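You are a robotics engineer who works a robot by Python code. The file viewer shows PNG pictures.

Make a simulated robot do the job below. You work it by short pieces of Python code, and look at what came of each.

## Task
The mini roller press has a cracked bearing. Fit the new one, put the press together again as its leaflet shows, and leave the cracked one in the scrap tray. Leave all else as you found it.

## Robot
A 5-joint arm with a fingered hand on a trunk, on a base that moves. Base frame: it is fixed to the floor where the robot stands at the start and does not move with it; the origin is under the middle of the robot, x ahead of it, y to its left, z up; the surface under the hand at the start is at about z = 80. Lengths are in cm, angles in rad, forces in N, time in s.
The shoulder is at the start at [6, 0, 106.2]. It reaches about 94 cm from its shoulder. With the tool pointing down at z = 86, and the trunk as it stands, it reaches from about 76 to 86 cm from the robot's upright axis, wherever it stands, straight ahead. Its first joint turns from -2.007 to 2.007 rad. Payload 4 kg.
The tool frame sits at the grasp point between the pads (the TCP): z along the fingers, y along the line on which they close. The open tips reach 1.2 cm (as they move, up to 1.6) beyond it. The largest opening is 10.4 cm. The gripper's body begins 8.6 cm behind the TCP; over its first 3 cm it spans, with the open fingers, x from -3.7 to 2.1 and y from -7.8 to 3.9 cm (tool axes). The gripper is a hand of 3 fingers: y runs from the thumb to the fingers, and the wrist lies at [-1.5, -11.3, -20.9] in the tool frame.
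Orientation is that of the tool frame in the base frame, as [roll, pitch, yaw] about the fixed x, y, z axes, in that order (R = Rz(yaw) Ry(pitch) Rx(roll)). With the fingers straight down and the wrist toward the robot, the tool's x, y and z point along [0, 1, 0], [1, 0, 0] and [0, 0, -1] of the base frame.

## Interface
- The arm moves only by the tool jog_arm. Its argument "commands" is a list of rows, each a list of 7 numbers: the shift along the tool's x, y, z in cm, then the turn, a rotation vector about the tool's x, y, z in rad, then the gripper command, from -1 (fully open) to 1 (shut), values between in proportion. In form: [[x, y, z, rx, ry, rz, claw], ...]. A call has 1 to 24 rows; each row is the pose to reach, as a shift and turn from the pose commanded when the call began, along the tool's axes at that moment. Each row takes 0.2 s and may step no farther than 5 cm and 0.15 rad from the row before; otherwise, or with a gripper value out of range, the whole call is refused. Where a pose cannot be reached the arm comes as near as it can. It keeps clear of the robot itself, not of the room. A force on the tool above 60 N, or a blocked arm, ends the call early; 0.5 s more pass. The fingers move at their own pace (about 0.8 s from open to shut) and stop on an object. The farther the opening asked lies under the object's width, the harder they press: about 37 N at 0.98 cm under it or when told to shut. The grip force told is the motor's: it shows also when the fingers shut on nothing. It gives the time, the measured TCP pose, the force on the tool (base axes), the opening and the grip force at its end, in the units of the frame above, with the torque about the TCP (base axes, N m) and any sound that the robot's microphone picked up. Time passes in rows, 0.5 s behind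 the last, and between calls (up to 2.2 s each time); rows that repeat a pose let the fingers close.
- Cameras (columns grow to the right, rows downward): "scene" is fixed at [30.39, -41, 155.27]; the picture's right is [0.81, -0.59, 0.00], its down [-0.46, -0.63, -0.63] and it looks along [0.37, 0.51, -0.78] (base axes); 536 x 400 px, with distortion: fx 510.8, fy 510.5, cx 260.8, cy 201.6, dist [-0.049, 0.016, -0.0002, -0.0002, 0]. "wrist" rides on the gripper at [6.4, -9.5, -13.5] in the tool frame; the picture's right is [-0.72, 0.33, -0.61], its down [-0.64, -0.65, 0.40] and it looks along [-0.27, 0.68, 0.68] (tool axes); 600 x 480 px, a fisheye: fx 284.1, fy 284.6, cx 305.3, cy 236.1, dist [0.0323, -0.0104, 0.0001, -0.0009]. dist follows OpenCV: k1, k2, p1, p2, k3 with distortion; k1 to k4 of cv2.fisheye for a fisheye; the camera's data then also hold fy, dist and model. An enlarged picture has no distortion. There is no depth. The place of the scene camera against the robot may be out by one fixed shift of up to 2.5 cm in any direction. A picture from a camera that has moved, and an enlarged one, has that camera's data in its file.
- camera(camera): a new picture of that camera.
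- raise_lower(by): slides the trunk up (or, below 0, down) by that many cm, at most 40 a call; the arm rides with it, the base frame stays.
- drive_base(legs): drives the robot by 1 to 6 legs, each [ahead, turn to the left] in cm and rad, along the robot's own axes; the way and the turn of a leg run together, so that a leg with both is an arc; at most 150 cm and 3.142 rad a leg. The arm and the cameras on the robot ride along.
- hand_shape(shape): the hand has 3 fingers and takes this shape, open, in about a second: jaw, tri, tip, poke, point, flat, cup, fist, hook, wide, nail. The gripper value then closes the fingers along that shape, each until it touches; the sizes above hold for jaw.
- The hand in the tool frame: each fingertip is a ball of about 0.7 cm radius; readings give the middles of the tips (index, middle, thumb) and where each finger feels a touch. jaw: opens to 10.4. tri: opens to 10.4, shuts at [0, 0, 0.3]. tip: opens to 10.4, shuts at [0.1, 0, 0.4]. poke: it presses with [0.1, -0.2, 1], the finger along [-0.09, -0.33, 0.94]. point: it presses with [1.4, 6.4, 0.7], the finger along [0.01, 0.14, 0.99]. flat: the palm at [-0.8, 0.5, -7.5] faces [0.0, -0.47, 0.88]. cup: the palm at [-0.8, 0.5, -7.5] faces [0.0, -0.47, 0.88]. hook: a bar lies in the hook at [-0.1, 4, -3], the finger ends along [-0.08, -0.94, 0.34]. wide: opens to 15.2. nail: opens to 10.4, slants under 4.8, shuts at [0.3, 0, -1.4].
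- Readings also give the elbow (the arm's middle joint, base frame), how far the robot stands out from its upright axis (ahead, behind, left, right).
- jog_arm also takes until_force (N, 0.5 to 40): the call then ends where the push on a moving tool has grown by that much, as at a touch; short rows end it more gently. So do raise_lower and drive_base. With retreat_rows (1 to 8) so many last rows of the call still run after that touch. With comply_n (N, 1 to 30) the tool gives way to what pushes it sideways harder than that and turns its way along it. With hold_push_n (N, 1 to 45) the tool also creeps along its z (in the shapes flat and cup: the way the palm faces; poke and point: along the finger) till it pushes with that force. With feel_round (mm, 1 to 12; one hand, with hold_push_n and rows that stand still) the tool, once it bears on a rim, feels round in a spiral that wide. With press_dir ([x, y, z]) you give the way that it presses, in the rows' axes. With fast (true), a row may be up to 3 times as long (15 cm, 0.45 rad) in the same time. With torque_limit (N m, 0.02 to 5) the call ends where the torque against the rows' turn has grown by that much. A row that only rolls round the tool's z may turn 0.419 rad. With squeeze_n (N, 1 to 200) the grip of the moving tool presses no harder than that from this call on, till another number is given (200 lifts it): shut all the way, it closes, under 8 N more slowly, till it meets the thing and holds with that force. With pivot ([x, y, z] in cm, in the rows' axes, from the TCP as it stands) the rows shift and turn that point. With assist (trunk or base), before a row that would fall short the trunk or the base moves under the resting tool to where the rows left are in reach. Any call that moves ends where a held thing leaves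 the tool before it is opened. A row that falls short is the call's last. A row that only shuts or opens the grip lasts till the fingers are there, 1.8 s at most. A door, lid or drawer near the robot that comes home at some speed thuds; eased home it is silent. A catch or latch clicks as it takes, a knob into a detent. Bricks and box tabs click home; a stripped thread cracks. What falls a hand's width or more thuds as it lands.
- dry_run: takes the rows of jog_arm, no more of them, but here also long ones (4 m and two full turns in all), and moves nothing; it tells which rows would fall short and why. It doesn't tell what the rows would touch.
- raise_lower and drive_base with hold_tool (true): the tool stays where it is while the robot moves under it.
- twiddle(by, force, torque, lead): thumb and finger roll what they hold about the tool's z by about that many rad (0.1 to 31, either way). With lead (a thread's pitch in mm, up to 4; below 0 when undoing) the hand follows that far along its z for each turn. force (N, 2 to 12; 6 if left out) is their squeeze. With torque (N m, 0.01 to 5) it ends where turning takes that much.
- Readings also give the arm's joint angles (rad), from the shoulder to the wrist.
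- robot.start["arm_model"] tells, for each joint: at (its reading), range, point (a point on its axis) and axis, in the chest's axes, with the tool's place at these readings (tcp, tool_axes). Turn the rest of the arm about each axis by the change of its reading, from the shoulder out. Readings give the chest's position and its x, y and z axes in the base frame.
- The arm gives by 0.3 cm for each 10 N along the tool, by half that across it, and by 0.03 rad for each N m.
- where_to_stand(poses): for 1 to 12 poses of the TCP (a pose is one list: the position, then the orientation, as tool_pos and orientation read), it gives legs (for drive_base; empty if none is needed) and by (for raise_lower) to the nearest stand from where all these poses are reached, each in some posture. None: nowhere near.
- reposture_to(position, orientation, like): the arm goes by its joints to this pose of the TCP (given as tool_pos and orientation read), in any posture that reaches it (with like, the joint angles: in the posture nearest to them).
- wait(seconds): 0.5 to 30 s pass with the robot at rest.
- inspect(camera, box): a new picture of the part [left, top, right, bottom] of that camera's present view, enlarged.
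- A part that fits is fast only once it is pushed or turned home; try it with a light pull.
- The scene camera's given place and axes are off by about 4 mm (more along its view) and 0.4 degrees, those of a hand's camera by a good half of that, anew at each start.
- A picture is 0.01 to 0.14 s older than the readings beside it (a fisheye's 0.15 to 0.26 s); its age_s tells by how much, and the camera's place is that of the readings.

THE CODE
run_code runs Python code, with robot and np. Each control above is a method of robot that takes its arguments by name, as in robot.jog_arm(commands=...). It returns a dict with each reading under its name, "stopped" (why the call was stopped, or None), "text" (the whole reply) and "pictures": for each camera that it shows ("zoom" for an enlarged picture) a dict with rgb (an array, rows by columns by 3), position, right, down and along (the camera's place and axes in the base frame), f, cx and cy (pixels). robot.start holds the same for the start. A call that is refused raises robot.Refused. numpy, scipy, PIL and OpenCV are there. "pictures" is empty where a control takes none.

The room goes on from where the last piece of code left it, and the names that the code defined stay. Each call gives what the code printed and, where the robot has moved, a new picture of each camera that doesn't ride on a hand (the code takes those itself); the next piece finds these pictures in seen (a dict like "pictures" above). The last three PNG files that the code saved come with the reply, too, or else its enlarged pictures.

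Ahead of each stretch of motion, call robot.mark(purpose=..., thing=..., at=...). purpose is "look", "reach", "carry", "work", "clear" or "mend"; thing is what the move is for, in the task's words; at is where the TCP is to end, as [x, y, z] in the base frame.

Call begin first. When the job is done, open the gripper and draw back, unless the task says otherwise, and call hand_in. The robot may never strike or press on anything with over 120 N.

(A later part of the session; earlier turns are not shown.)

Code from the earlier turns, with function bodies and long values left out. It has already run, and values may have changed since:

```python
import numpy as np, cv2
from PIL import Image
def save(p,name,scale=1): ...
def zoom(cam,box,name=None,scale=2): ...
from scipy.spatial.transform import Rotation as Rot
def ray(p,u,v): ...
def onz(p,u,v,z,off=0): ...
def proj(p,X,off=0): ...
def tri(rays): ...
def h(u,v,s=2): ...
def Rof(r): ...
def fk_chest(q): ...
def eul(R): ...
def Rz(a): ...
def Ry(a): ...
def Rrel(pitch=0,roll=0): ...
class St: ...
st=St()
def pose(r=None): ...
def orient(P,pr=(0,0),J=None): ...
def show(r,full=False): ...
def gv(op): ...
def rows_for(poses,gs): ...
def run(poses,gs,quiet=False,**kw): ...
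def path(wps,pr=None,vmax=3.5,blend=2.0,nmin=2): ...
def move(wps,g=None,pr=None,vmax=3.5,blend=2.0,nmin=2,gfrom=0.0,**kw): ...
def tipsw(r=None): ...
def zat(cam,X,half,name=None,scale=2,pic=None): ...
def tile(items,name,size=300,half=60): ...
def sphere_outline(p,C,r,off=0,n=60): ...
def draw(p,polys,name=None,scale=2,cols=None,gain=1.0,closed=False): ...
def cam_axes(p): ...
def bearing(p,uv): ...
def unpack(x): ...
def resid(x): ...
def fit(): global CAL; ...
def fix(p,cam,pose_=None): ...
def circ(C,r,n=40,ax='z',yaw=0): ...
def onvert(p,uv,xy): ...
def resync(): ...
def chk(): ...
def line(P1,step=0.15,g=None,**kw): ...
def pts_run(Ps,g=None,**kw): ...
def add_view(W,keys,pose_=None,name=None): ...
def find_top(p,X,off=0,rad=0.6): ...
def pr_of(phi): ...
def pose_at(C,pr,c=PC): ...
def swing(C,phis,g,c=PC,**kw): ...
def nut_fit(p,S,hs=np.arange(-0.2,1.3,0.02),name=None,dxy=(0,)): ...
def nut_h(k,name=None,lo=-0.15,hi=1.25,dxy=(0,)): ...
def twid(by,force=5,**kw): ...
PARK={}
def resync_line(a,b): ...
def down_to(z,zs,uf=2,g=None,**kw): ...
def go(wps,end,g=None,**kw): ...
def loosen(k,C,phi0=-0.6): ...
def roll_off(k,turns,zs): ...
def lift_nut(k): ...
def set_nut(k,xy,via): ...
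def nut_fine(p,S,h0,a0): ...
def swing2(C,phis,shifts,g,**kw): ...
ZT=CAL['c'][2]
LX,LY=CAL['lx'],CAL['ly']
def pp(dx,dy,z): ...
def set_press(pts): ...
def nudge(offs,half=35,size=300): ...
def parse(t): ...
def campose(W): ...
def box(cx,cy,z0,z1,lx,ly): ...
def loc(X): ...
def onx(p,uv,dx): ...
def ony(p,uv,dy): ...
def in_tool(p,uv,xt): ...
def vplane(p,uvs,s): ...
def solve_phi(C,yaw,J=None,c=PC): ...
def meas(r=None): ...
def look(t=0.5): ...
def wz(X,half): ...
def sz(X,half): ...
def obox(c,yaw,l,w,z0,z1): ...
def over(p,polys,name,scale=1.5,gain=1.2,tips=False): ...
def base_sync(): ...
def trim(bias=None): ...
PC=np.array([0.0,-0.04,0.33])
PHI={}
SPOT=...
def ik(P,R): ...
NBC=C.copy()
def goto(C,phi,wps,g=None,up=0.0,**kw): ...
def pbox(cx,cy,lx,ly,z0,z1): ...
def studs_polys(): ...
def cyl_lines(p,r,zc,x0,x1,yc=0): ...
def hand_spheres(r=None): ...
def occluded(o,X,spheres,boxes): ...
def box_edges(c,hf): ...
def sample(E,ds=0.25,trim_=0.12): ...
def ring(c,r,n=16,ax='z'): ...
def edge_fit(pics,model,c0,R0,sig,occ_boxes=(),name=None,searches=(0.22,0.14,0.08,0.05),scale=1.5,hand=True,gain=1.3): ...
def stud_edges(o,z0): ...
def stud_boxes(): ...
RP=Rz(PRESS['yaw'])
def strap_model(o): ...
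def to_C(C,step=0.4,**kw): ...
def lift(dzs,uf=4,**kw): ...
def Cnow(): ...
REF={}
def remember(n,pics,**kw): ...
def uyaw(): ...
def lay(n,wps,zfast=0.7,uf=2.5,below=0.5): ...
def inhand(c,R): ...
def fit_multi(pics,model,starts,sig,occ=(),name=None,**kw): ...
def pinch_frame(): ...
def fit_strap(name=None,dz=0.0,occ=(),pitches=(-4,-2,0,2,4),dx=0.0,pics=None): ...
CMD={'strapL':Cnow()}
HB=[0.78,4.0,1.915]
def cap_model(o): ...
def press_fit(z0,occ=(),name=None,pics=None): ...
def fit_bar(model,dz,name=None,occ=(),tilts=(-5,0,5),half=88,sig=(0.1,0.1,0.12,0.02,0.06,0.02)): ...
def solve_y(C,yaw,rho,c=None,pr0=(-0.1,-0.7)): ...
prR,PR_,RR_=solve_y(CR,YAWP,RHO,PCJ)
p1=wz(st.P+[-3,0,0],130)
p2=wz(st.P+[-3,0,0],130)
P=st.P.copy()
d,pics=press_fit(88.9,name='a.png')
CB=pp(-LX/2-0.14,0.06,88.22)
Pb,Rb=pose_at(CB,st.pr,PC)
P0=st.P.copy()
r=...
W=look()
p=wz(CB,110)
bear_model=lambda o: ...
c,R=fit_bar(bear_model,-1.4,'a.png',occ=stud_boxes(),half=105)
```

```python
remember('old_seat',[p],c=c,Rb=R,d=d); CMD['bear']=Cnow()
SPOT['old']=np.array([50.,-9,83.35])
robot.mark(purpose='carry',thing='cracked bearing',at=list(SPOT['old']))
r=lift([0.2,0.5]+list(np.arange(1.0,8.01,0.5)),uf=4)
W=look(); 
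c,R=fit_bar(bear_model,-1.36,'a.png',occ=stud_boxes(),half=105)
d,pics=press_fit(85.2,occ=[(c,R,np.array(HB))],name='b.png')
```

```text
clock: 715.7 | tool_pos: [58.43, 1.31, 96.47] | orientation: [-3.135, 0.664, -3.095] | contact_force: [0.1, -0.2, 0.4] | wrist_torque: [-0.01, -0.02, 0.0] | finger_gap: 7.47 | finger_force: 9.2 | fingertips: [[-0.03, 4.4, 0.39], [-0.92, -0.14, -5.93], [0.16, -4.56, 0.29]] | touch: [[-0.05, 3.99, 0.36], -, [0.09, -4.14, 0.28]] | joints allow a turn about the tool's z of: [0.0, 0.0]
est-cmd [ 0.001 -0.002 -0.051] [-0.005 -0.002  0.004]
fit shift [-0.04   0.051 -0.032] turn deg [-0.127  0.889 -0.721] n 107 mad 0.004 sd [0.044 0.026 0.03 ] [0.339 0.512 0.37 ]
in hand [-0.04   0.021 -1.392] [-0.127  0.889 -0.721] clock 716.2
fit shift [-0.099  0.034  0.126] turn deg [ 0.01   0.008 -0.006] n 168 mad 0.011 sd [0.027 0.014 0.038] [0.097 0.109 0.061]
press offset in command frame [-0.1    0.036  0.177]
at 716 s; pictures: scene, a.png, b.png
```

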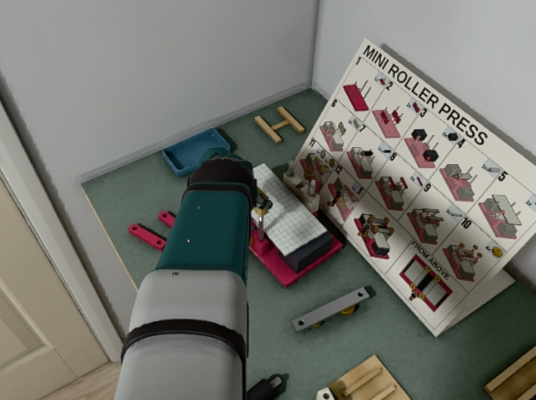

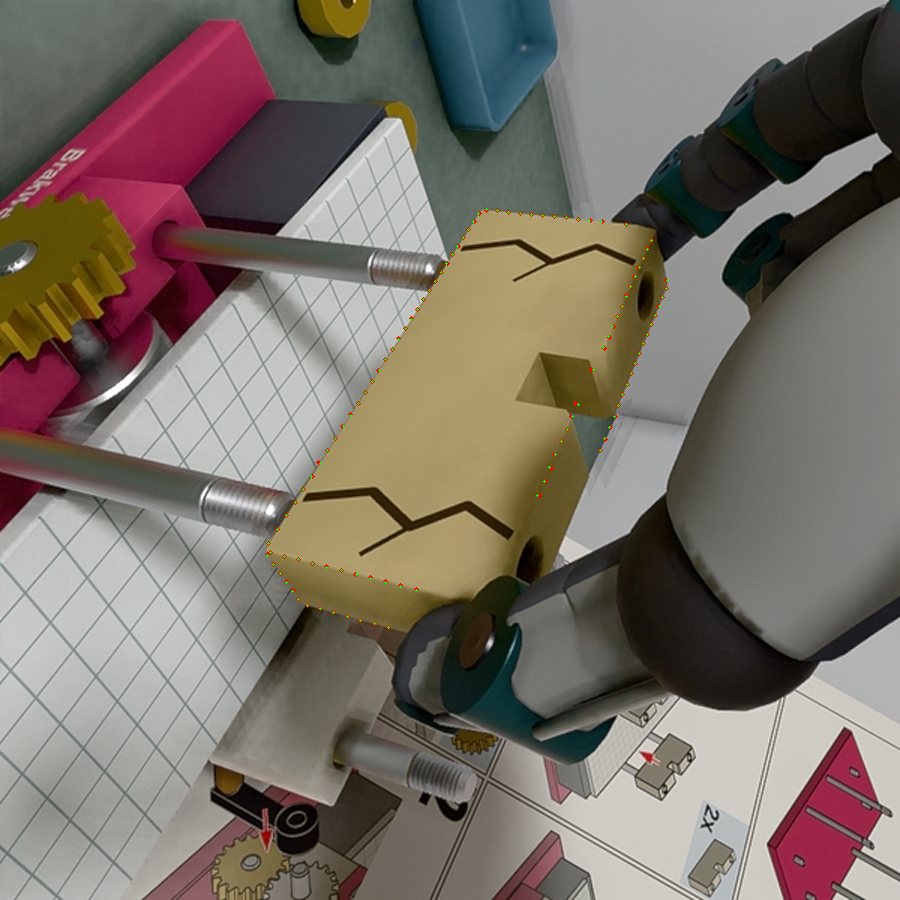

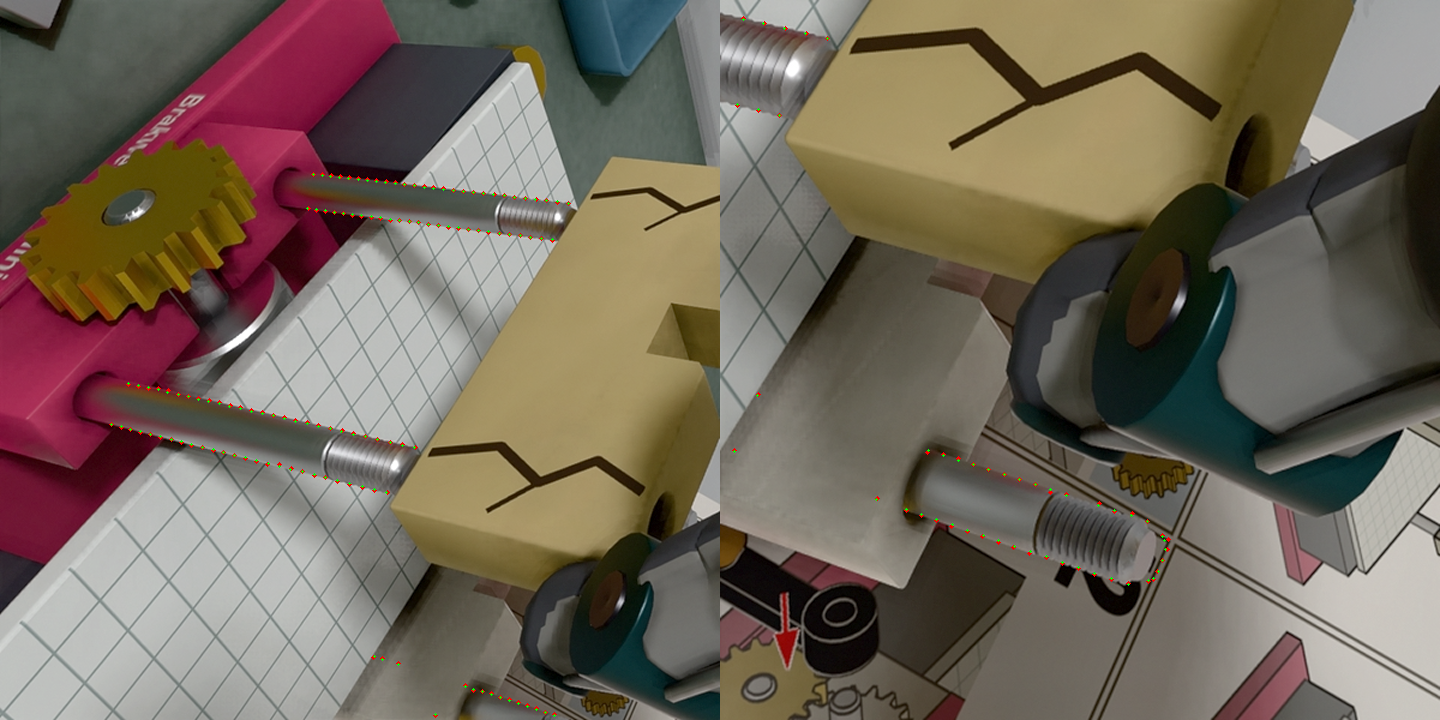

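```python
remember('old_up',pics,c=c,Rb=R,d=d)
print('bearing bottom vs stud line',RP.T@(c+R@[0,0,-1.915]-(pp(-LX/2,0,ZT)+d)),np.degrees(Rot.from_matrix(RP.T@R).as_rotvec()))
SPOT['old']=np.array([53.7,13.5,83.35])
P,R_=pose_at(SPOT['old'],st.pr,PC); print(ik(P,R_)[:2],ik(P+[0,0,10],R_)[:2],np.degrees(np.arctan2(R_[1,1],R_[0,1])))
robot.mark(purpose='carry',thing='cracked bearing',at=list(P))
r=move([st.P+[-0.8,0.5,0.8],[53.7,8,96],P+[0,0,8],P+[0,0,1.6]],blend=3,vmax=2.6)
W=look(); save(W,'w.png',1.4); over(wz(SPOT['old']+[0,0,-2],120),obox(SPOT['old'],uyaw(),8,1.56,80.05,80.06),'b.png',1.3,1.5);
```

```text
bearing bottom vs stud line [-0.109  0.04   0.508] [-0.13   0.888 -0.378]
(array([-0.721,  1.302,  0.676,  0.275, -0.913]), np.float64(0.003255460102281184)) (array([-0.721,  1.153,  0.679,  0.421, -0.913]), np.float64(0.004422683394144738)) 99.83891354629283
clock: 718.9 | tool_pos: [53.52, 13.4, 85.27] | orientation: [-3.14, 0.663, -2.966] | contact_force: [0.6, -0.3, 0.1] | wrist_torque: [-0.01, 0.0, -0.02] | finger_gap: 7.47 | finger_force: 8.8 | fingertips: [[-0.03, 4.4, 0.39], [-0.92, -0.14, -5.93], [0.16, -4.56, 0.29]] | touch: [[0.01, 3.93, 0.36], -, [0.15, -3.98, 0.31]] | joints allow a turn about the tool's z of: [0.0, 0.0]
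est-cmd [ 0.02  -0.012 -0.022] [-0.002 -0.001  0.002]
at 719 s; pictures: scene, w.png, b.png
```

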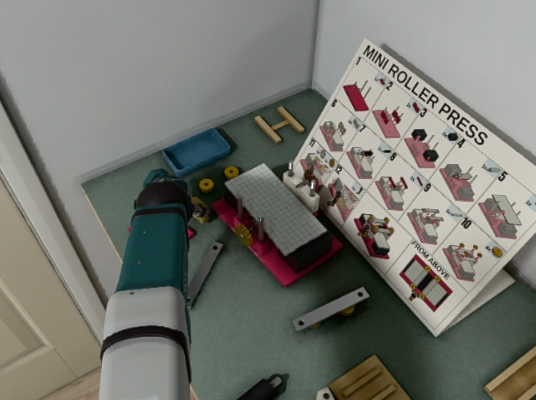

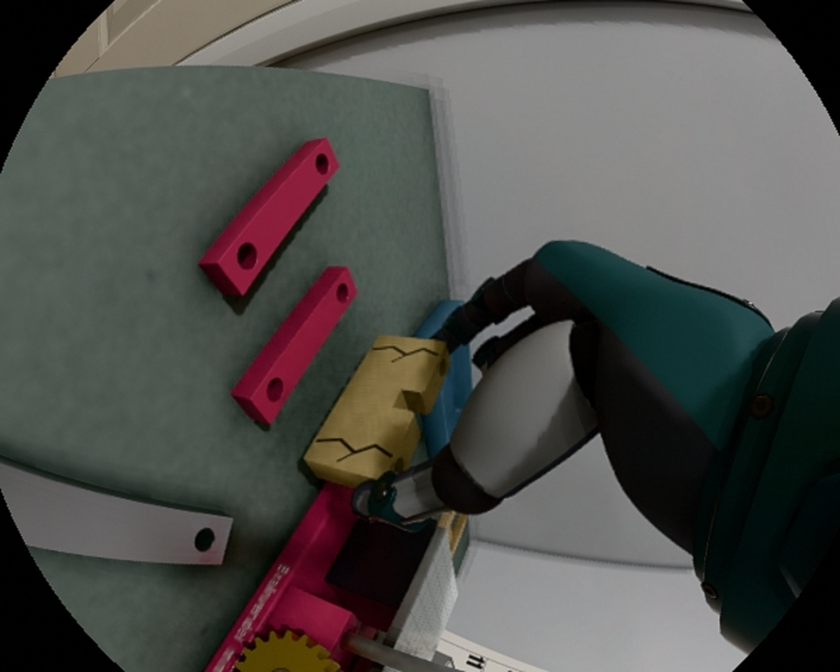

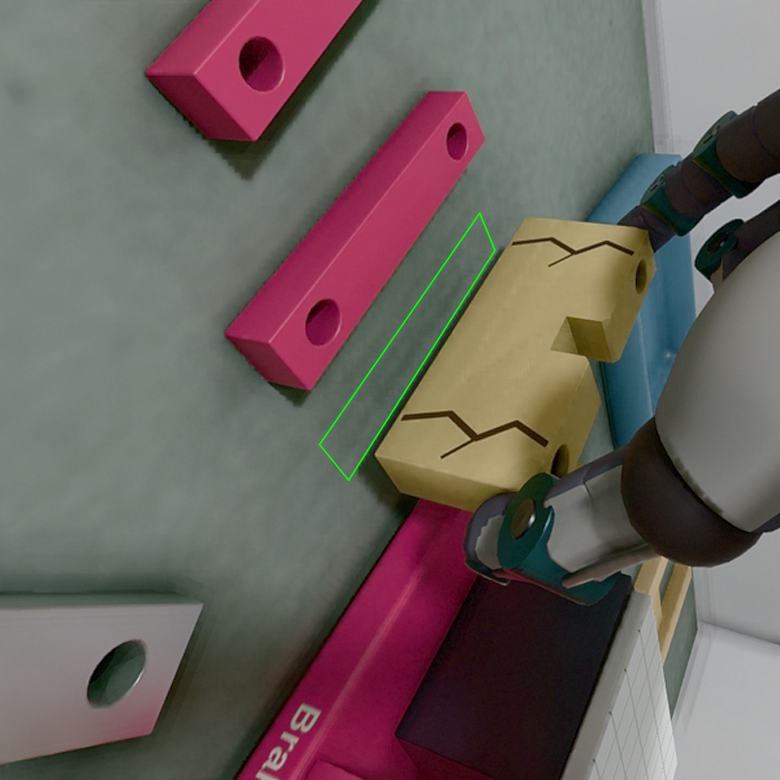

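```python
r=down_to(P[2]-0.4,P[2]+0.35,uf=2)
PARK['old']=(Cnow(),uyaw()); CMD['old']=Cnow(); print(PARK['old'])
if r['stopped']:
    robot.mark(purpose='clear',thing='cracked bearing',at=list(st.P+[0,0,6]))
    r=pts_run([st.P]*2,g=gv(9.6))
    if r['finger_force']<1:
        CN=np.r_[NBC[:2],83.36]
        P=st.P.copy(); r=pts_run([P+[0,0,dz] for dz in (0.4,1.2,2.6)],quiet=True)
        robot.mark(purpose='reach',thing='new bearing',at=list(CN))
        r=goto(CN,PHI['bear'],[P+[0,0,8],[50,-2,93],[50,-25,93]],up=2.5,blend=3,vmax=3.5)
        W=look()
        c0=np.r_[NBC[:2],82.0]; R0=Rz(np.radians(76.84-90))
        c,R=fit_multi([wz(c0,110)],bear_model,[(c0+R0@[dx,0,0],R0) for dx in (-0.2,0,0.2)],[0.2,0.2,0.15,0.003,0.003,0.03],name='a.png',searches=(0.3,0.2,0.12,0.07,0.05))
        print(c,np.degrees(Rot.from_matrix(R).as_rotvec()),np.degrees(uyaw()),inhand(c,R))
```

```text
clock: 721.5 | tool_pos: [53.41, 13.48, 83.66] | orientation: [-3.138, 0.664, -2.964] | contact_force: [-0.5, -1.2, 1.0] | wrist_torque: [0.02, 0.01, 0.01] | finger_gap: 7.43 | finger_force: 9.4 | fingertips: [[-0.03, 4.4, 0.39], [-0.92, -0.14, -5.93], [0.04, -4.64, 0.28]] | touch: [[0.04, 3.95, 0.35], -, [0.0, -4.09, 0.37]] | joints allow a turn about the tool's z of: [0.0, 0.0] | stopped in row 8: the force on the tool changed by as much as was asked; the commanded pose now lies on the row's line, as far along as the tool got
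(array([53.7  , 13.5  , 83.394]), np.float64(1.742517762996778))
clock: 723.1 | tool_pos: [53.42, 13.48, 83.62] | orientation: [-3.141, 0.664, -2.967] | contact_force: [0.5, -0.4, -0.5] | mean force: [-0.06, -0.04, 0.35] | wrist_torque: [0.01, -0.01, 0.0] | finger_gap: 9.52 | finger_force: 0.0 | fingertips: [[-0.04, 5.32, 0.44], [-0.92, -0.38, -4.77], [0.04, -5.53, 0.35]] | joints allow a turn about the tool's z of: [0.0, 0.0]
clock: 728.9 | tool_pos: [49.89, -30.92, 85.96] | orientation: [-3.138, 0.662, 2.913] | contact_force: [0.3, -0.4, 0.2] | wrist_torque: [0.02, -0.05, -0.02] | finger_gap: 9.52 | finger_force: 0.0 | fingertips: [[-0.04, 5.32, 0.44], [-0.89, -0.44, -4.7], [0.04, -5.53, 0.35]] | joints allow a turn about the tool's z of: [0.0, 0.0]
est-cmd [ 0.099  0.012 -0.075] [-0.002  0.002 -0.002]
fit shift [-0.053  0.134 -0.007] turn deg [ 0.046 -0.002 -0.026] n 156 mad 0.004 sd [0.034 0.022 0.026] [0.14  0.158 0.248]
[ 50.174 -30.903  81.993] [  0.046  -0.007 -13.186] 76.84252312036566 (array([ 0.054,  0.101, -3.792]), array([ 0.046, -0.002,  0.076]))
at 729 s; pictures: scene, a.png
```

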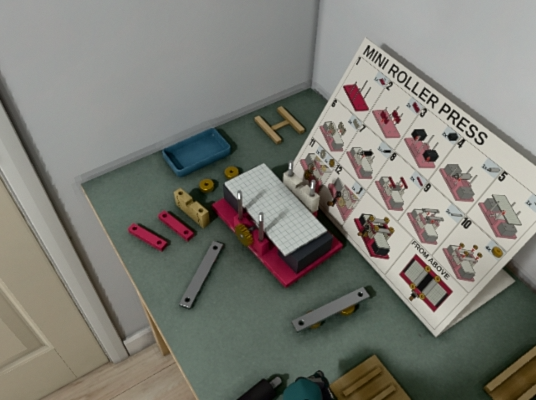

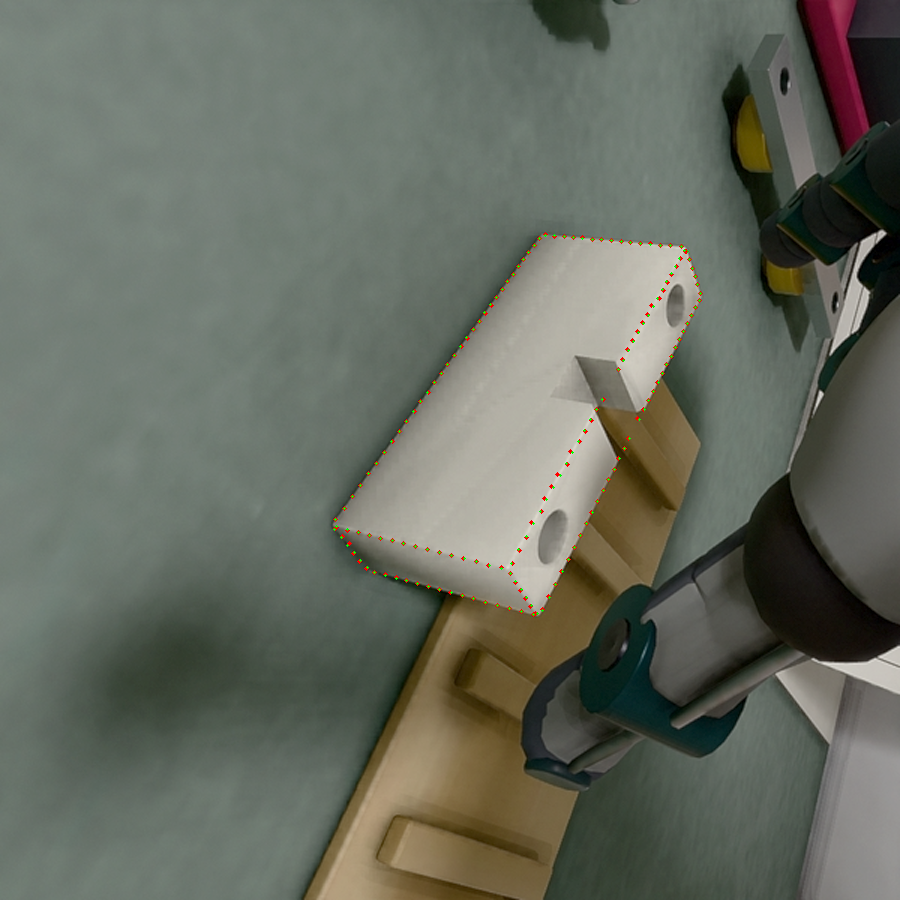

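```python
def corr(c,R,want):
    """commanded pinch centre that puts the thing at 'want' in the hand"""
    Cc,F=pinch_frame(); o,_=inhand(c,R); return Cnow()+F@(o-np.array(want))
CN=corr(c,R,[0,0.0,-1.36]); print(CN)
r=to_C(CN,step=0.4,until_force=2.5)
if not r['stopped']:
    r=pts_run([st.P]*4,g=1.0,squeeze_n=9)
    robot.mark(purpose='carry',thing='new bearing',at=list(CMD['bear']))
    P=st.P.copy(); r=pts_run([P+[0,0,dz] for dz in (0.3,1.0,2.2)],quiet=True)
    CH=CMD['bear']+[0,0,8.3]
    r=goto(CH,PHI['bear'],[P+[0,0,9],[53,-14,98.5],[57.5,-1,98.5]],blend=3,vmax=2.8)
    W=look()
    c,R=fit_bar(bear_model,-1.36,'a.png',occ=stud_boxes(),half=105)
    d,pics=press_fit(85.2,occ=[(c,R,np.array(HB))],name='b.png')
    print('bearing bottom vs stud line',RP.T@(c+R@[0,0,-1.915]-(pp(-LX/2,0,ZT)+d)),np.degrees(Rot.from_matrix(RP.T@R).as_rotvec()))
```

```text
[ 50.076 -30.914  83.428]
clock: 731.2 | tool_pos: [49.96, -30.8, 83.67] | orientation: [-3.138, 0.662, 2.913] | contact_force: [0.6, -0.2, 0.2] | wrist_torque: [-0.01, 0.01, 0.03] | finger_gap: 9.52 | finger_force: 0.0 | fingertips: [[-0.04, 5.32, 0.44], [-0.89, -0.44, -4.7], [0.04, -5.53, 0.35]] | joints allow a turn about the tool's z of: [0.0, 0.0]
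clock: 732.9 | tool_pos: [49.95, -30.8, 83.65] | orientation: [-3.14, 0.66, 2.912] | contact_force: [-0.1, -0.2, -0.4] | mean force: [-0.03, -0.26, 0.1] | wrist_torque: [-0.01, 0.02, -0.02] | finger_gap: 8.26 | finger_force: 8.8 | fingertips: [[-0.02, 4.7, 0.51], [-0.91, -0.32, -5.55], [0.08, -4.31, 0.24]] | touch: [[0.06, 4.23, -0.28], -, [-0.08, -3.85, 0.25]] | joints allow a turn about the tool's z of: [0.0, 0.0]
clock: 738.5 | tool_pos: [58.47, 1.47, 96.77] | orientation: [3.14, 0.661, -3.107] | contact_force: [-0.3, -0.3, 0.0] | wrist_torque: [0.01, 0.01, 0.04] | finger_gap: 8.09 | finger_force: 9.2 | fingertips: [[-0.06, 4.7, 0.48], [-0.98, -0.16, -5.93], [0.12, -4.26, 0.27]] | touch: [[0.12, 4.13, 0.05], -, [0.15, -3.84, 0.28]] | joints allow a turn about the tool's z of: [0.0, 0.0]
est-cmd [ 0.055 -0.008  0.06 ] [ 0.002 -0.002 -0.002]
fit shift [0.01  0.015 0.012] turn deg [-0.316  1.632  0.191] n 82 mad 0.008 sd [0.055 0.037 0.037] [0.454 0.595 0.645]
in hand [ 0.01  -0.015 -1.348] [-0.316  1.632  0.191] clock 739.0
fit shift [-0.038  0.02   0.121] turn deg [-0.002  0.006 -0.036] n 177 mad 0.010 sd [0.026 0.014 0.026] [0.096 0.097 0.062]
press offset in command frame [-0.093  0.03   0.061]
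bearing bottom vs stud line [-0.092  0.004  0.968] [-0.316  1.632  0.175]
at 739 s; pictures: scene, a.png, b.png
```

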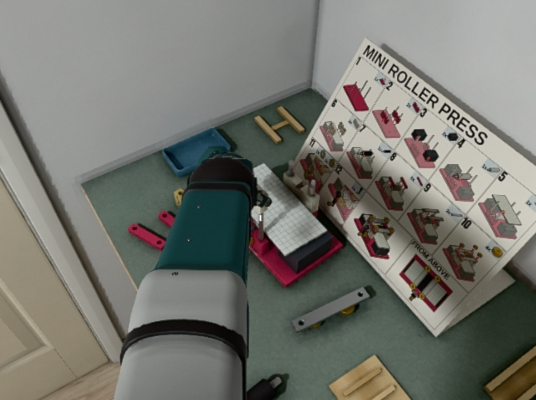

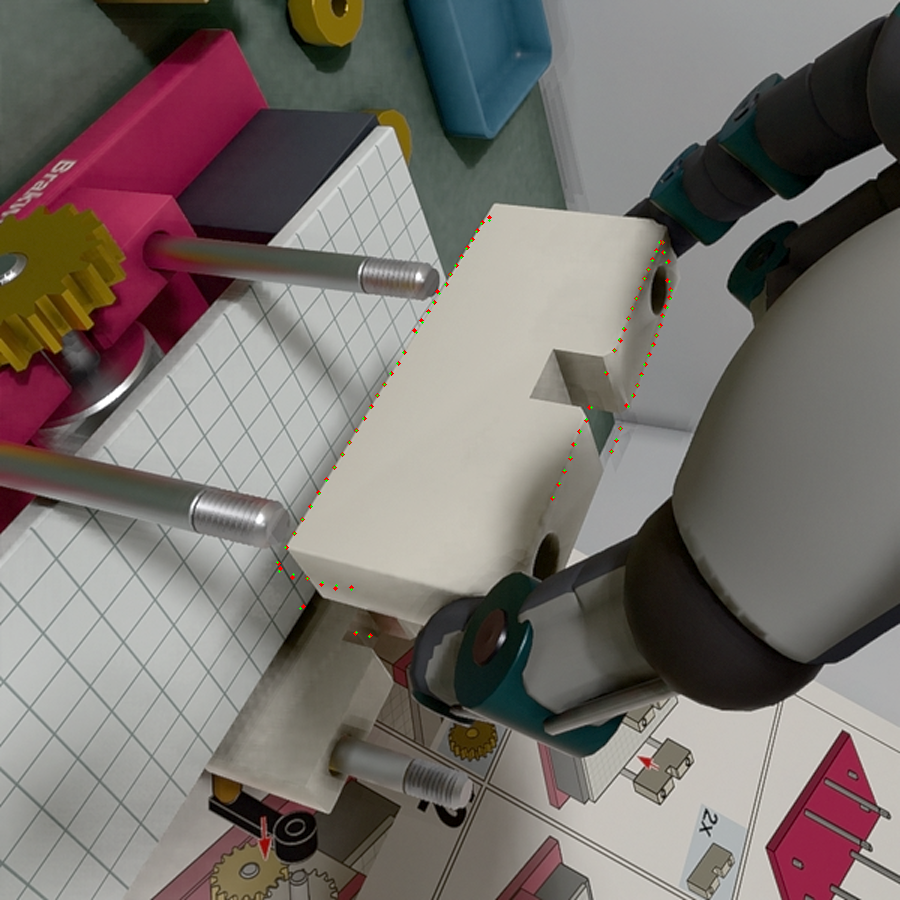

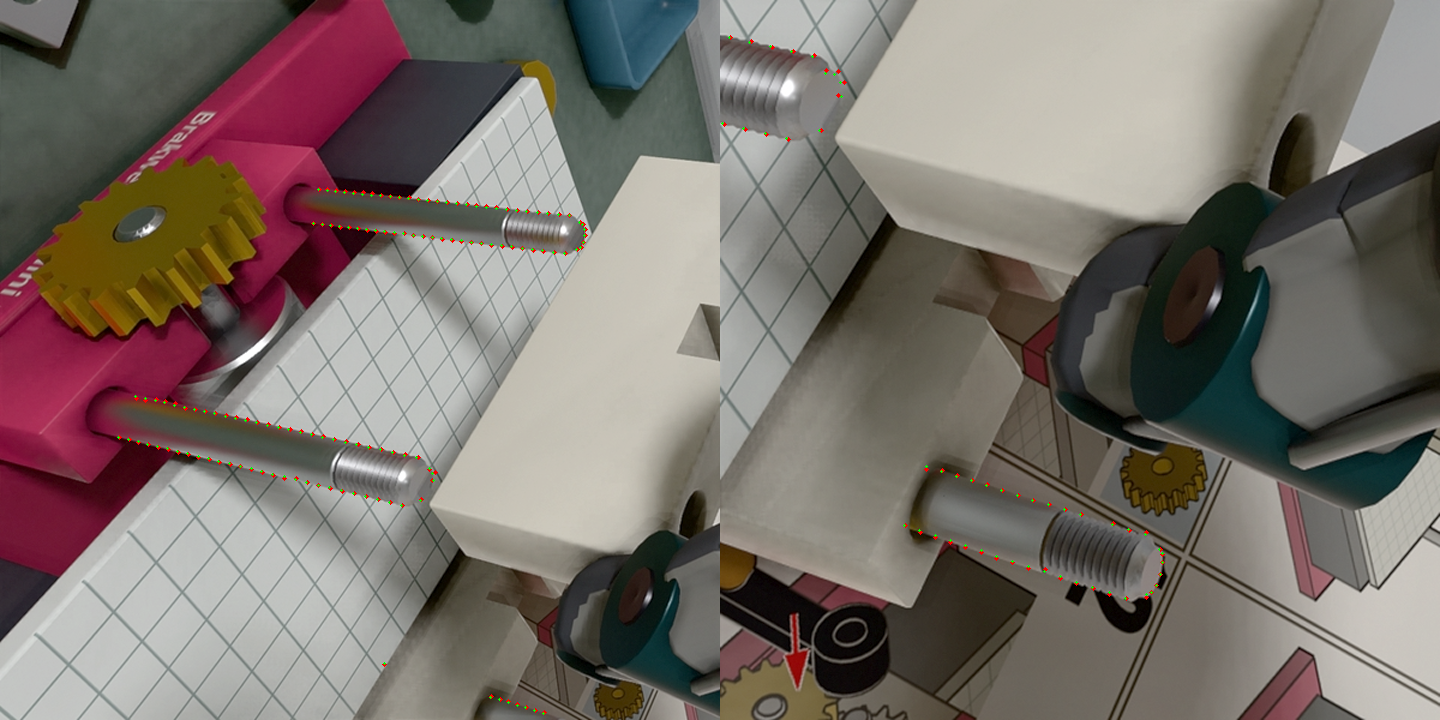

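```python
def fit_bar(model,dz,name=None,occ=(),tilts=(-4,0,4),half=88,sig=(0.1,0.15,0.12,0.02,0.06,0.02),dys=None):
    Cc,F=pinch_frame(); pics=[wz(Cc+[0,0,dz],half)]
    T=np.array(st.last['fingertips']); y0=(T[0,1]+T[2,1])/2+0.04
    dys=dys or (y0-0.15,y0,y0+0.15)
    c,R=fit_multi(pics,model,[(Cc+F@Ry(np.radians(a))@[0,dy,dz],F@Ry(np.radians(a))) for a in tilts for dy in dys],sig,occ,name=name,scale=1.5,searches=(0.25,0.18,0.12,0.07,0.05))
    print('in hand',*inhand(c,R),'clock',st.last['clock']); return c,R
c,R=fit_bar(bear_model,-1.36,'a.png',occ=stud_boxes(),half=105)
print('bearing bottom vs stud line',RP.T@(c+R@[0,0,-1.915]-(pp(-LX/2,0,ZT)+d)),np.degrees(Rot.from_matrix(RP.T@R).as_rotvec()))
o=REF['old_seat']; print('old seated',RP.T@(o['c']+o['Rb']@[0,0,-1.915]-(pp(-LX/2,0,ZT)+o['d'])),np.degrees(Rot.from_matrix(RP.T@o['Rb']).as_rotvec()))
```

```text
fit shift [-0.115  0.264  0.029] turn deg [0.444 5.146 1.257] n 109 mad 0.006 sd [0.043 0.027 0.033] [0.35  0.53  0.377]
in hand [-0.022  0.369 -1.335] [0.4   1.146 1.272] clock 739.0
bearing bottom vs stud line [-0.107  0.412  0.98 ] [0.4   1.146 1.256]
old seated [ 0.017  0.075 -7.367] [ 0.206 -0.082 -0.061]
at 739 s; pictures: a.png
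```

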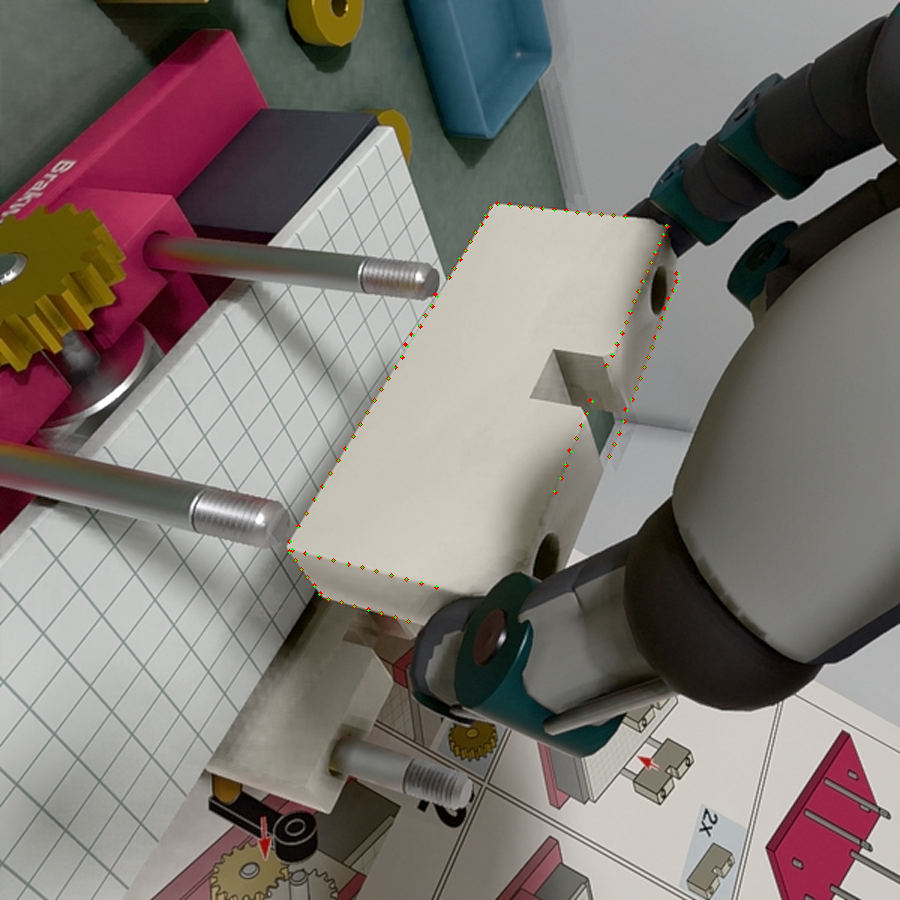

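```python
def rel(c,R,d,xl,yl,hz):
    o=RP.T@(c+R@[0,0,-hz]-(pp(xl,yl,ZT)+d)); a=np.degrees(Rot.from_matrix(RP.T@R).as_rotvec())
    print('underside vs stud tips',o,'turn',a); return o,a
def adjust(dloc,dyaw=0,n=3,**kw):
    """small level correction of the pinch: shift in the press frame, turn in degrees"""
    C0=Cnow(); C1=C0+RP@np.array(dloc,float); ph0=st.phi
    ph1=solve_phi(C1,uyaw()+np.radians(dyaw),c=PC)[0]
    poses=[pose_at(C0+(C1-C0)*(i+1)/n,pr_of(ph0+(ph1-ph0)*(i+1)/n),PC) for i in range(n)]
    r=run(poses,[st.g]*n,**kw); st.phi=ph1; st.pr=pr_of(ph1); return r
o,a=rel(c,R,d,-LX/2,0,1.915)
r=adjust([0.0-o[0],0.055-o[1],0.3-o[2]],-0.1-a[2],quiet=True)
W=look()
c,R=fit_bar(bear_model,-1.34,'a.png',occ=stud_boxes(),half=105)
d,pics=press_fit(85.2,occ=[(c,R,np.array(HB))])
o,a=rel(c,R,d,-LX/2,0,1.915)
```

```text
underside vs stud tips [-0.107  0.412  0.98 ] turn [0.4   1.146 1.256]
est-cmd [ 0.044  0.116 -0.06 ] [-0.003  0.002  0.002]
fit shift [-0.131  0.119  0.   ] turn deg [0.394 6.78  1.464] n 109 mad 0.007 sd [0.043 0.027 0.035] [0.358 0.538 0.376]
in hand [-0.037  0.374 -1.346] [0.342 2.78  1.476] clock 740.3
fit shift [-0.088  0.108  0.044] turn deg [-0.001  0.006  0.039] n 163 mad 0.011 sd [0.028 0.015 0.045] [0.097 0.109 0.063]
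press offset in command frame [-0.136 -0.006  0.104]
underside vs stud tips [-0.02   0.096  0.248] turn [0.37  2.777 0.334]
at 740 s; pictures: scene, a.png
```

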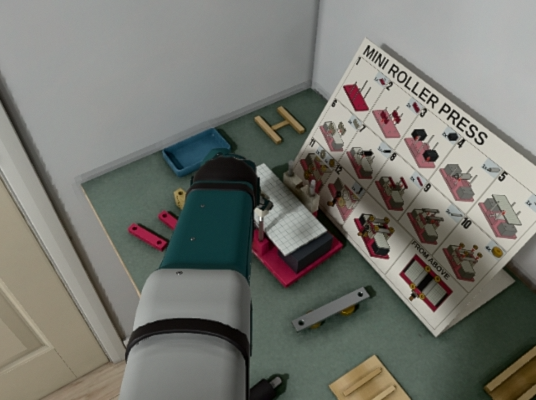

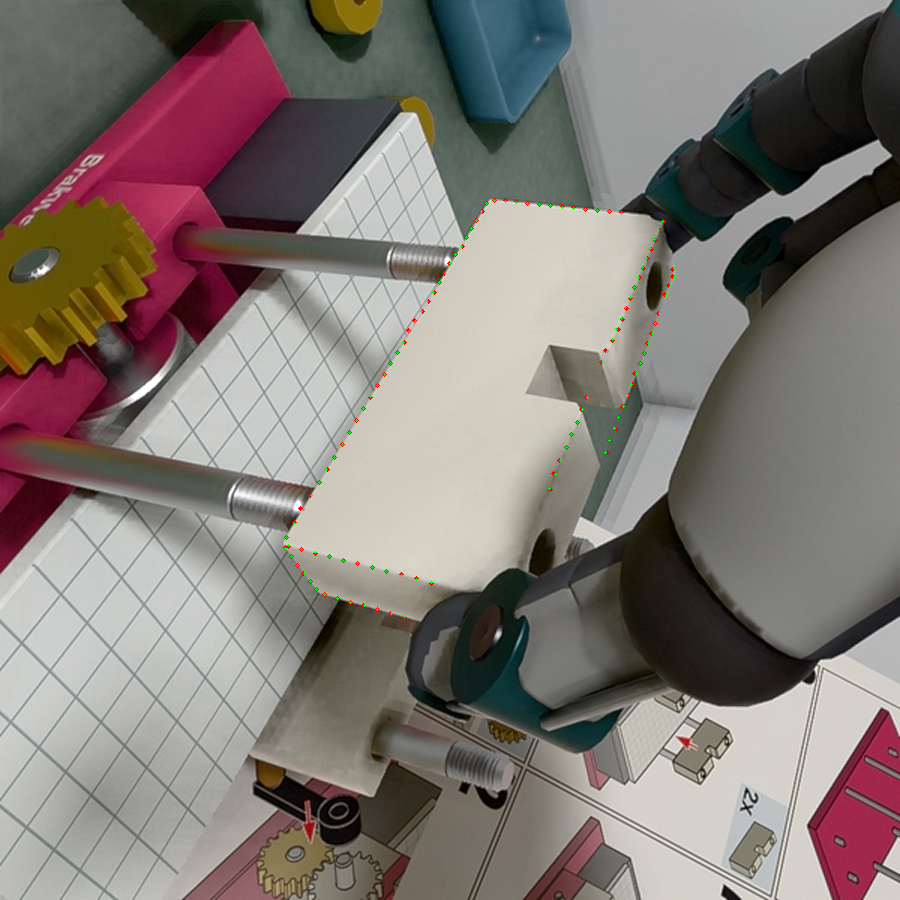

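```python
def slide(dzs,dxs,dy=0,uf=3,**kw):
    P=st.P.copy(); Ps=[P+RP@np.array([dx,dy,-dz]) for dz,dx in zip(dzs,dxs)]
    r=pts_run(Ps,until_force=uf,**kw)
    if r['stopped']:
        Pm,_=meas(); z=P[2]-Pm[2]; dx=np.interp(z,[0]+list(dzs),[0]+list(dxs))
        st.P=P+RP@np.array([dx,dy,-z]); st.R=orient(st.P,st.pr)
    print('went down',P[2]-st.P[2]); return r
dzs=[0.15,0.3,0.45,0.6,0.8,1.1,1.5,2.0,2.5,3,3.5,4,4.5,5,5.5,6,6.5,7,7.3,7.5,7.65,7.8,7.95]
dxs=np.interp(dzs,[0,0.7,2.0,8],[0,0,-0.09,-0.1])
r=slide(dzs,dxs,dy=-0.03,uf=3)
W=look()
c,R=fit_bar(bear_model,-1.34,'a.png',occ=stud_boxes(),half=105)
o,a=rel(c,R,d,-LX/2,0,1.915); show(st.last)
```

```text
clock: 742.8 | tool_pos: [58.62, 1.07, 94.14] | orientation: [-3.137, 0.633, -3.122] | contact_force: [0.0, -0.5, -0.7] | wrist_torque: [0.0, -0.03, -0.01] | finger_gap: 7.91 | finger_force: 8.9 | fingertips: [[-0.02, 4.68, 0.48], [-0.98, -0.16, -5.93], [0.03, -4.25, 0.27]] | touch: [[0.01, 4.29, 0.07], -, [0.01, -3.75, 0.31]] | joints allow a turn about the tool's z of: [0.0, 0.0] | stopped in row 10: the force on the tool changed by as much as was asked; the commanded pose now lies on the row's line, as far along as the tool got
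went down 1.9101397855167335
est-cmd [0.099 0.016 0.064] [-0.002 -0.     0.001]
fit shift [ 0.018 -0.051  0.023] turn deg [ 0.268 -2.129  1.004] n 105 mad 0.006 sd [0.047 0.028 0.03 ] [0.343 0.524 0.388]
in hand [-0.074  0.354 -1.316] [0.303 1.871 0.994] clock 743.4
underside vs stud tips [-0.058 -0.056 -1.509] turn [ 0.322  1.868 -0.174]
clock: 743.4 | tool_pos: [58.61, 1.05, 94.19] | orientation: [-3.139, 0.633, -3.123] | contact_force: [0.0, -0.5, -0.2] | mean force: [0.52, 0.01, -0.57] | wrist_torque: [-0.02, 0.04, -0.01] | finger_gap: 7.91 | finger_force: 8.7 | fingertips: [[-0.02, 4.68, 0.48], [-0.98, -0.16, -5.93], [0.03, -4.25, 0.27]] | touch: [[0.01, 4.32, 0.11], -, [0.02, -3.64, 0.31]]
at 744 s; pictures: scene, a.png
```

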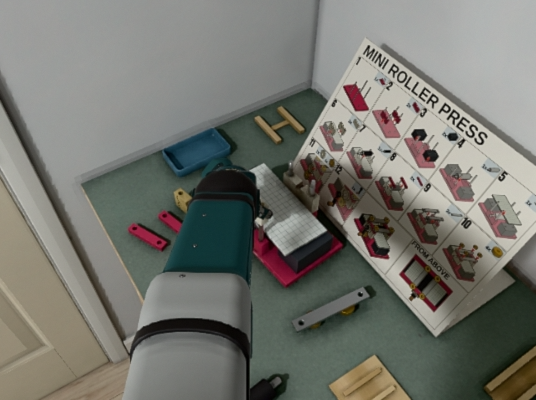

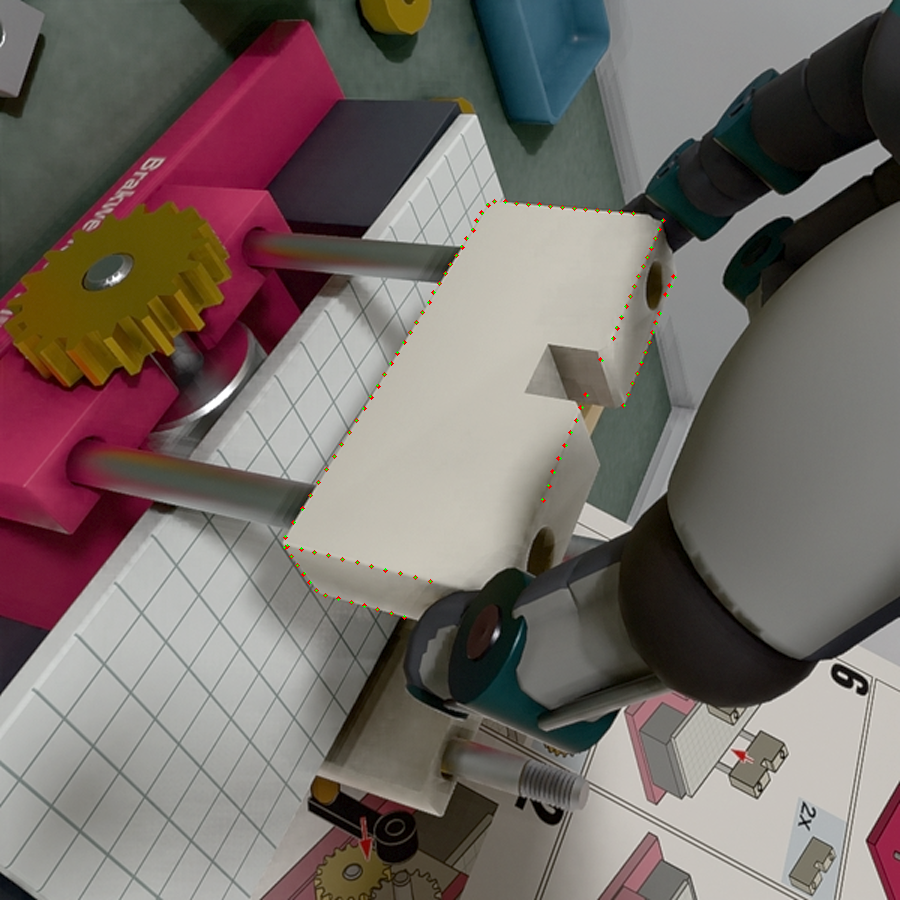

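```python
dzs=[0.2,0.5,0.9,1.3,1.7,2.1,2.5,2.9,3.3,3.7,4.1,4.5,4.9,5.25,5.5,5.65,5.8,5.95,6.1]
r=slide(dzs,[0]*len(dzs),dy=0.04,uf=5)
W=look()
c,R=fit_bar(bear_model,-1.32,'a.png',occ=stud_boxes(),half=105)
o,a=rel(c,R,d,-LX/2,0,1.915); show(st.last)
```

```text
clock: 750.7 | tool_pos: [58.54, 1.09, 88.28] | orientation: [-3.139, 0.633, -3.123] | contact_force: [-1.0, 1.1, 2.1] | wrist_torque: [-0.04, -0.02, -0.02] | finger_gap: 7.91 | finger_force: 8.8 | fingertips: [[-0.02, 4.68, 0.48], [-0.98, -0.16, -5.93], [0.03, -4.25, 0.27]] | touch: [[0.04, 4.28, 0.12], -, [0.02, -3.7, 0.28]] | joints allow a turn about the tool's z of: [0.0, 0.0] | stopped in row 19: the force on the tool changed by as much as was asked; the commanded pose now lies on the row's line, as far along as the tool got
went down 5.8656696819207355
est-cmd [0.067 0.006 0.006] [-0.003  0.001  0.001]
fit shift [-0.107  0.106  0.037] turn deg [0.172 5.439 1.338] n 98 mad 0.006 sd [0.044 0.028 0.037] [0.367 0.54  0.374]
in hand [-0.017  0.361 -1.287] [0.125 1.439 1.343] clock 751.2
underside vs stud tips [-0.02  -0.025 -7.405] turn [0.14  1.438 0.19 ]
clock: 751.2 | tool_pos: [58.53, 1.08, 88.28] | orientation: [-3.139, 0.633, -3.123] | contact_force: [-0.7, -0.1, 1.8] | mean force: [-0.47, -0.05, 1.89] | wrist_torque: [-0.03, 0.04, 0.0] | finger_gap: 7.91 | finger_force: 9.0 | fingertips: [[-0.02, 4.68, 0.48], [-0.98, -0.16, -5.93], [0.03, -4.25, 0.27]] | touch: [[-0.02, 4.34, 0.16], -, [0.02, -3.72, 0.32]]
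at 751 s; pictures: scene, a.png
```

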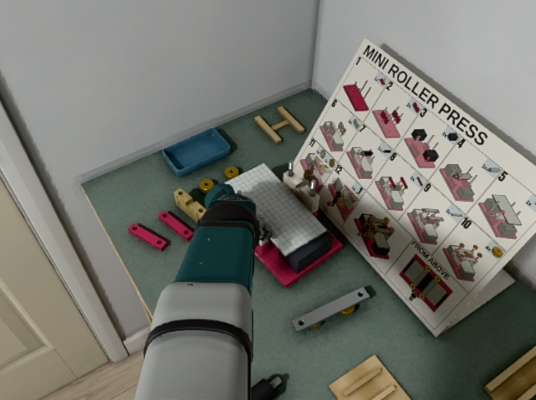

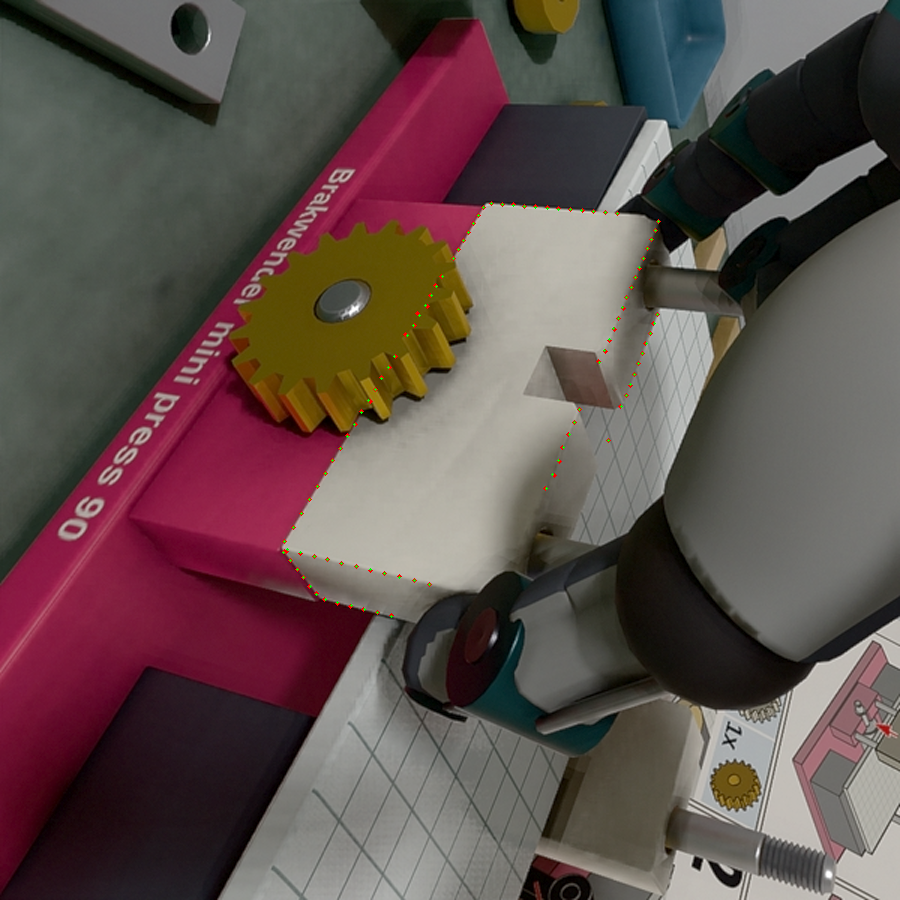

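```python
robot.mark(purpose='clear',thing='new bearing',at=list(st.P+[0,0,8]))
r=pts_run([st.P]*2,g=gv(10.0))
if r['finger_force']<1:
    P=st.P.copy(); r=pts_run([P+[-0.1,0,0.4]]+[P+[-0.15,0,dz] for dz in (1.2,2.6,4.4,6.2,7.5)],quiet=True)
    W=look(); d,pics=press_fit(88.9); REF['new_in']=dict(pics=pics+[wz(pp(-3,0,87),120)],PW=st.PW,d=d); save(REF['new_in']['pics'][2],'b.png',1.3)
    robot.mark(purpose='reach',thing='upper roller',at=list(CMD['roller_park']))
    r=robot.hand_shape(shape='jaw'); st.last=r; st.g=-1.0
    r=move([[52,-9,96],CMD['roller_park']+[0,0,9],CMD['roller_park']+[0,0,4]],g=gv(4.8),pr=prR,blend=3,vmax=3.4)
    W=look(); p=wz(CMD['roller_park']+[-3,0,0],120); over(p,[],'a.png',1.5,1.7)
    REF['roller_hover2']=dict(pics=[p],PW=st.PW)
```

```text
clock: 756.7 | tool_pos: [58.41, 1.23, 88.32] | orientation: [-3.138, 0.637, -3.121] | contact_force: [-4.2, 0.7, -0.6] | mean force: [-2.27, 0.19, 0.2] | wrist_torque: [-0.05, -0.09, 0.09] | finger_gap: 9.75 | finger_force: 0.1 | fingertips: [[-0.04, 5.71, 0.33], [-0.79, -0.41, -4.7], [0.05, -5.77, 0.27]] | touch: [-, [-1.78, 3.03, -2.55], -] | joints allow a turn about the tool's z of: [0.0, 0.0]
est-cmd [ 0.078 -0.018 -0.021] [-0.002  0.001  0.   ]
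fit shift [-0.089  0.031  0.028] turn deg [0.007 0.004 0.016] n 97 mad 0.009 sd [0.039 0.025 0.033] [0.108 0.106 0.07 ]
press offset in command frame [-0.166  0.053  0.049]
clock: 763.2 | tool_pos: [40.9, -22.06, 85.87] | orientation: [-2.937, 0.562, -2.94] | contact_force: [0.1, -0.7, 0.1] | wrist_torque: [-0.01, -0.03, -0.01] | finger_gap: 4.88 | finger_force: 0.0 | fingertips: [[0.59, 3.06, 0.36], [-1.09, 3.18, 0.35], [0.0, -3.25, 0.39]] | joints allow a turn about the tool's z of: [0.0, 0.0]
est-cmd [ 0.034 -0.055 -0.08 ] [ 0.004 -0.002 -0.002]
at 764 s; pictures: scene, b.png, a.png
```

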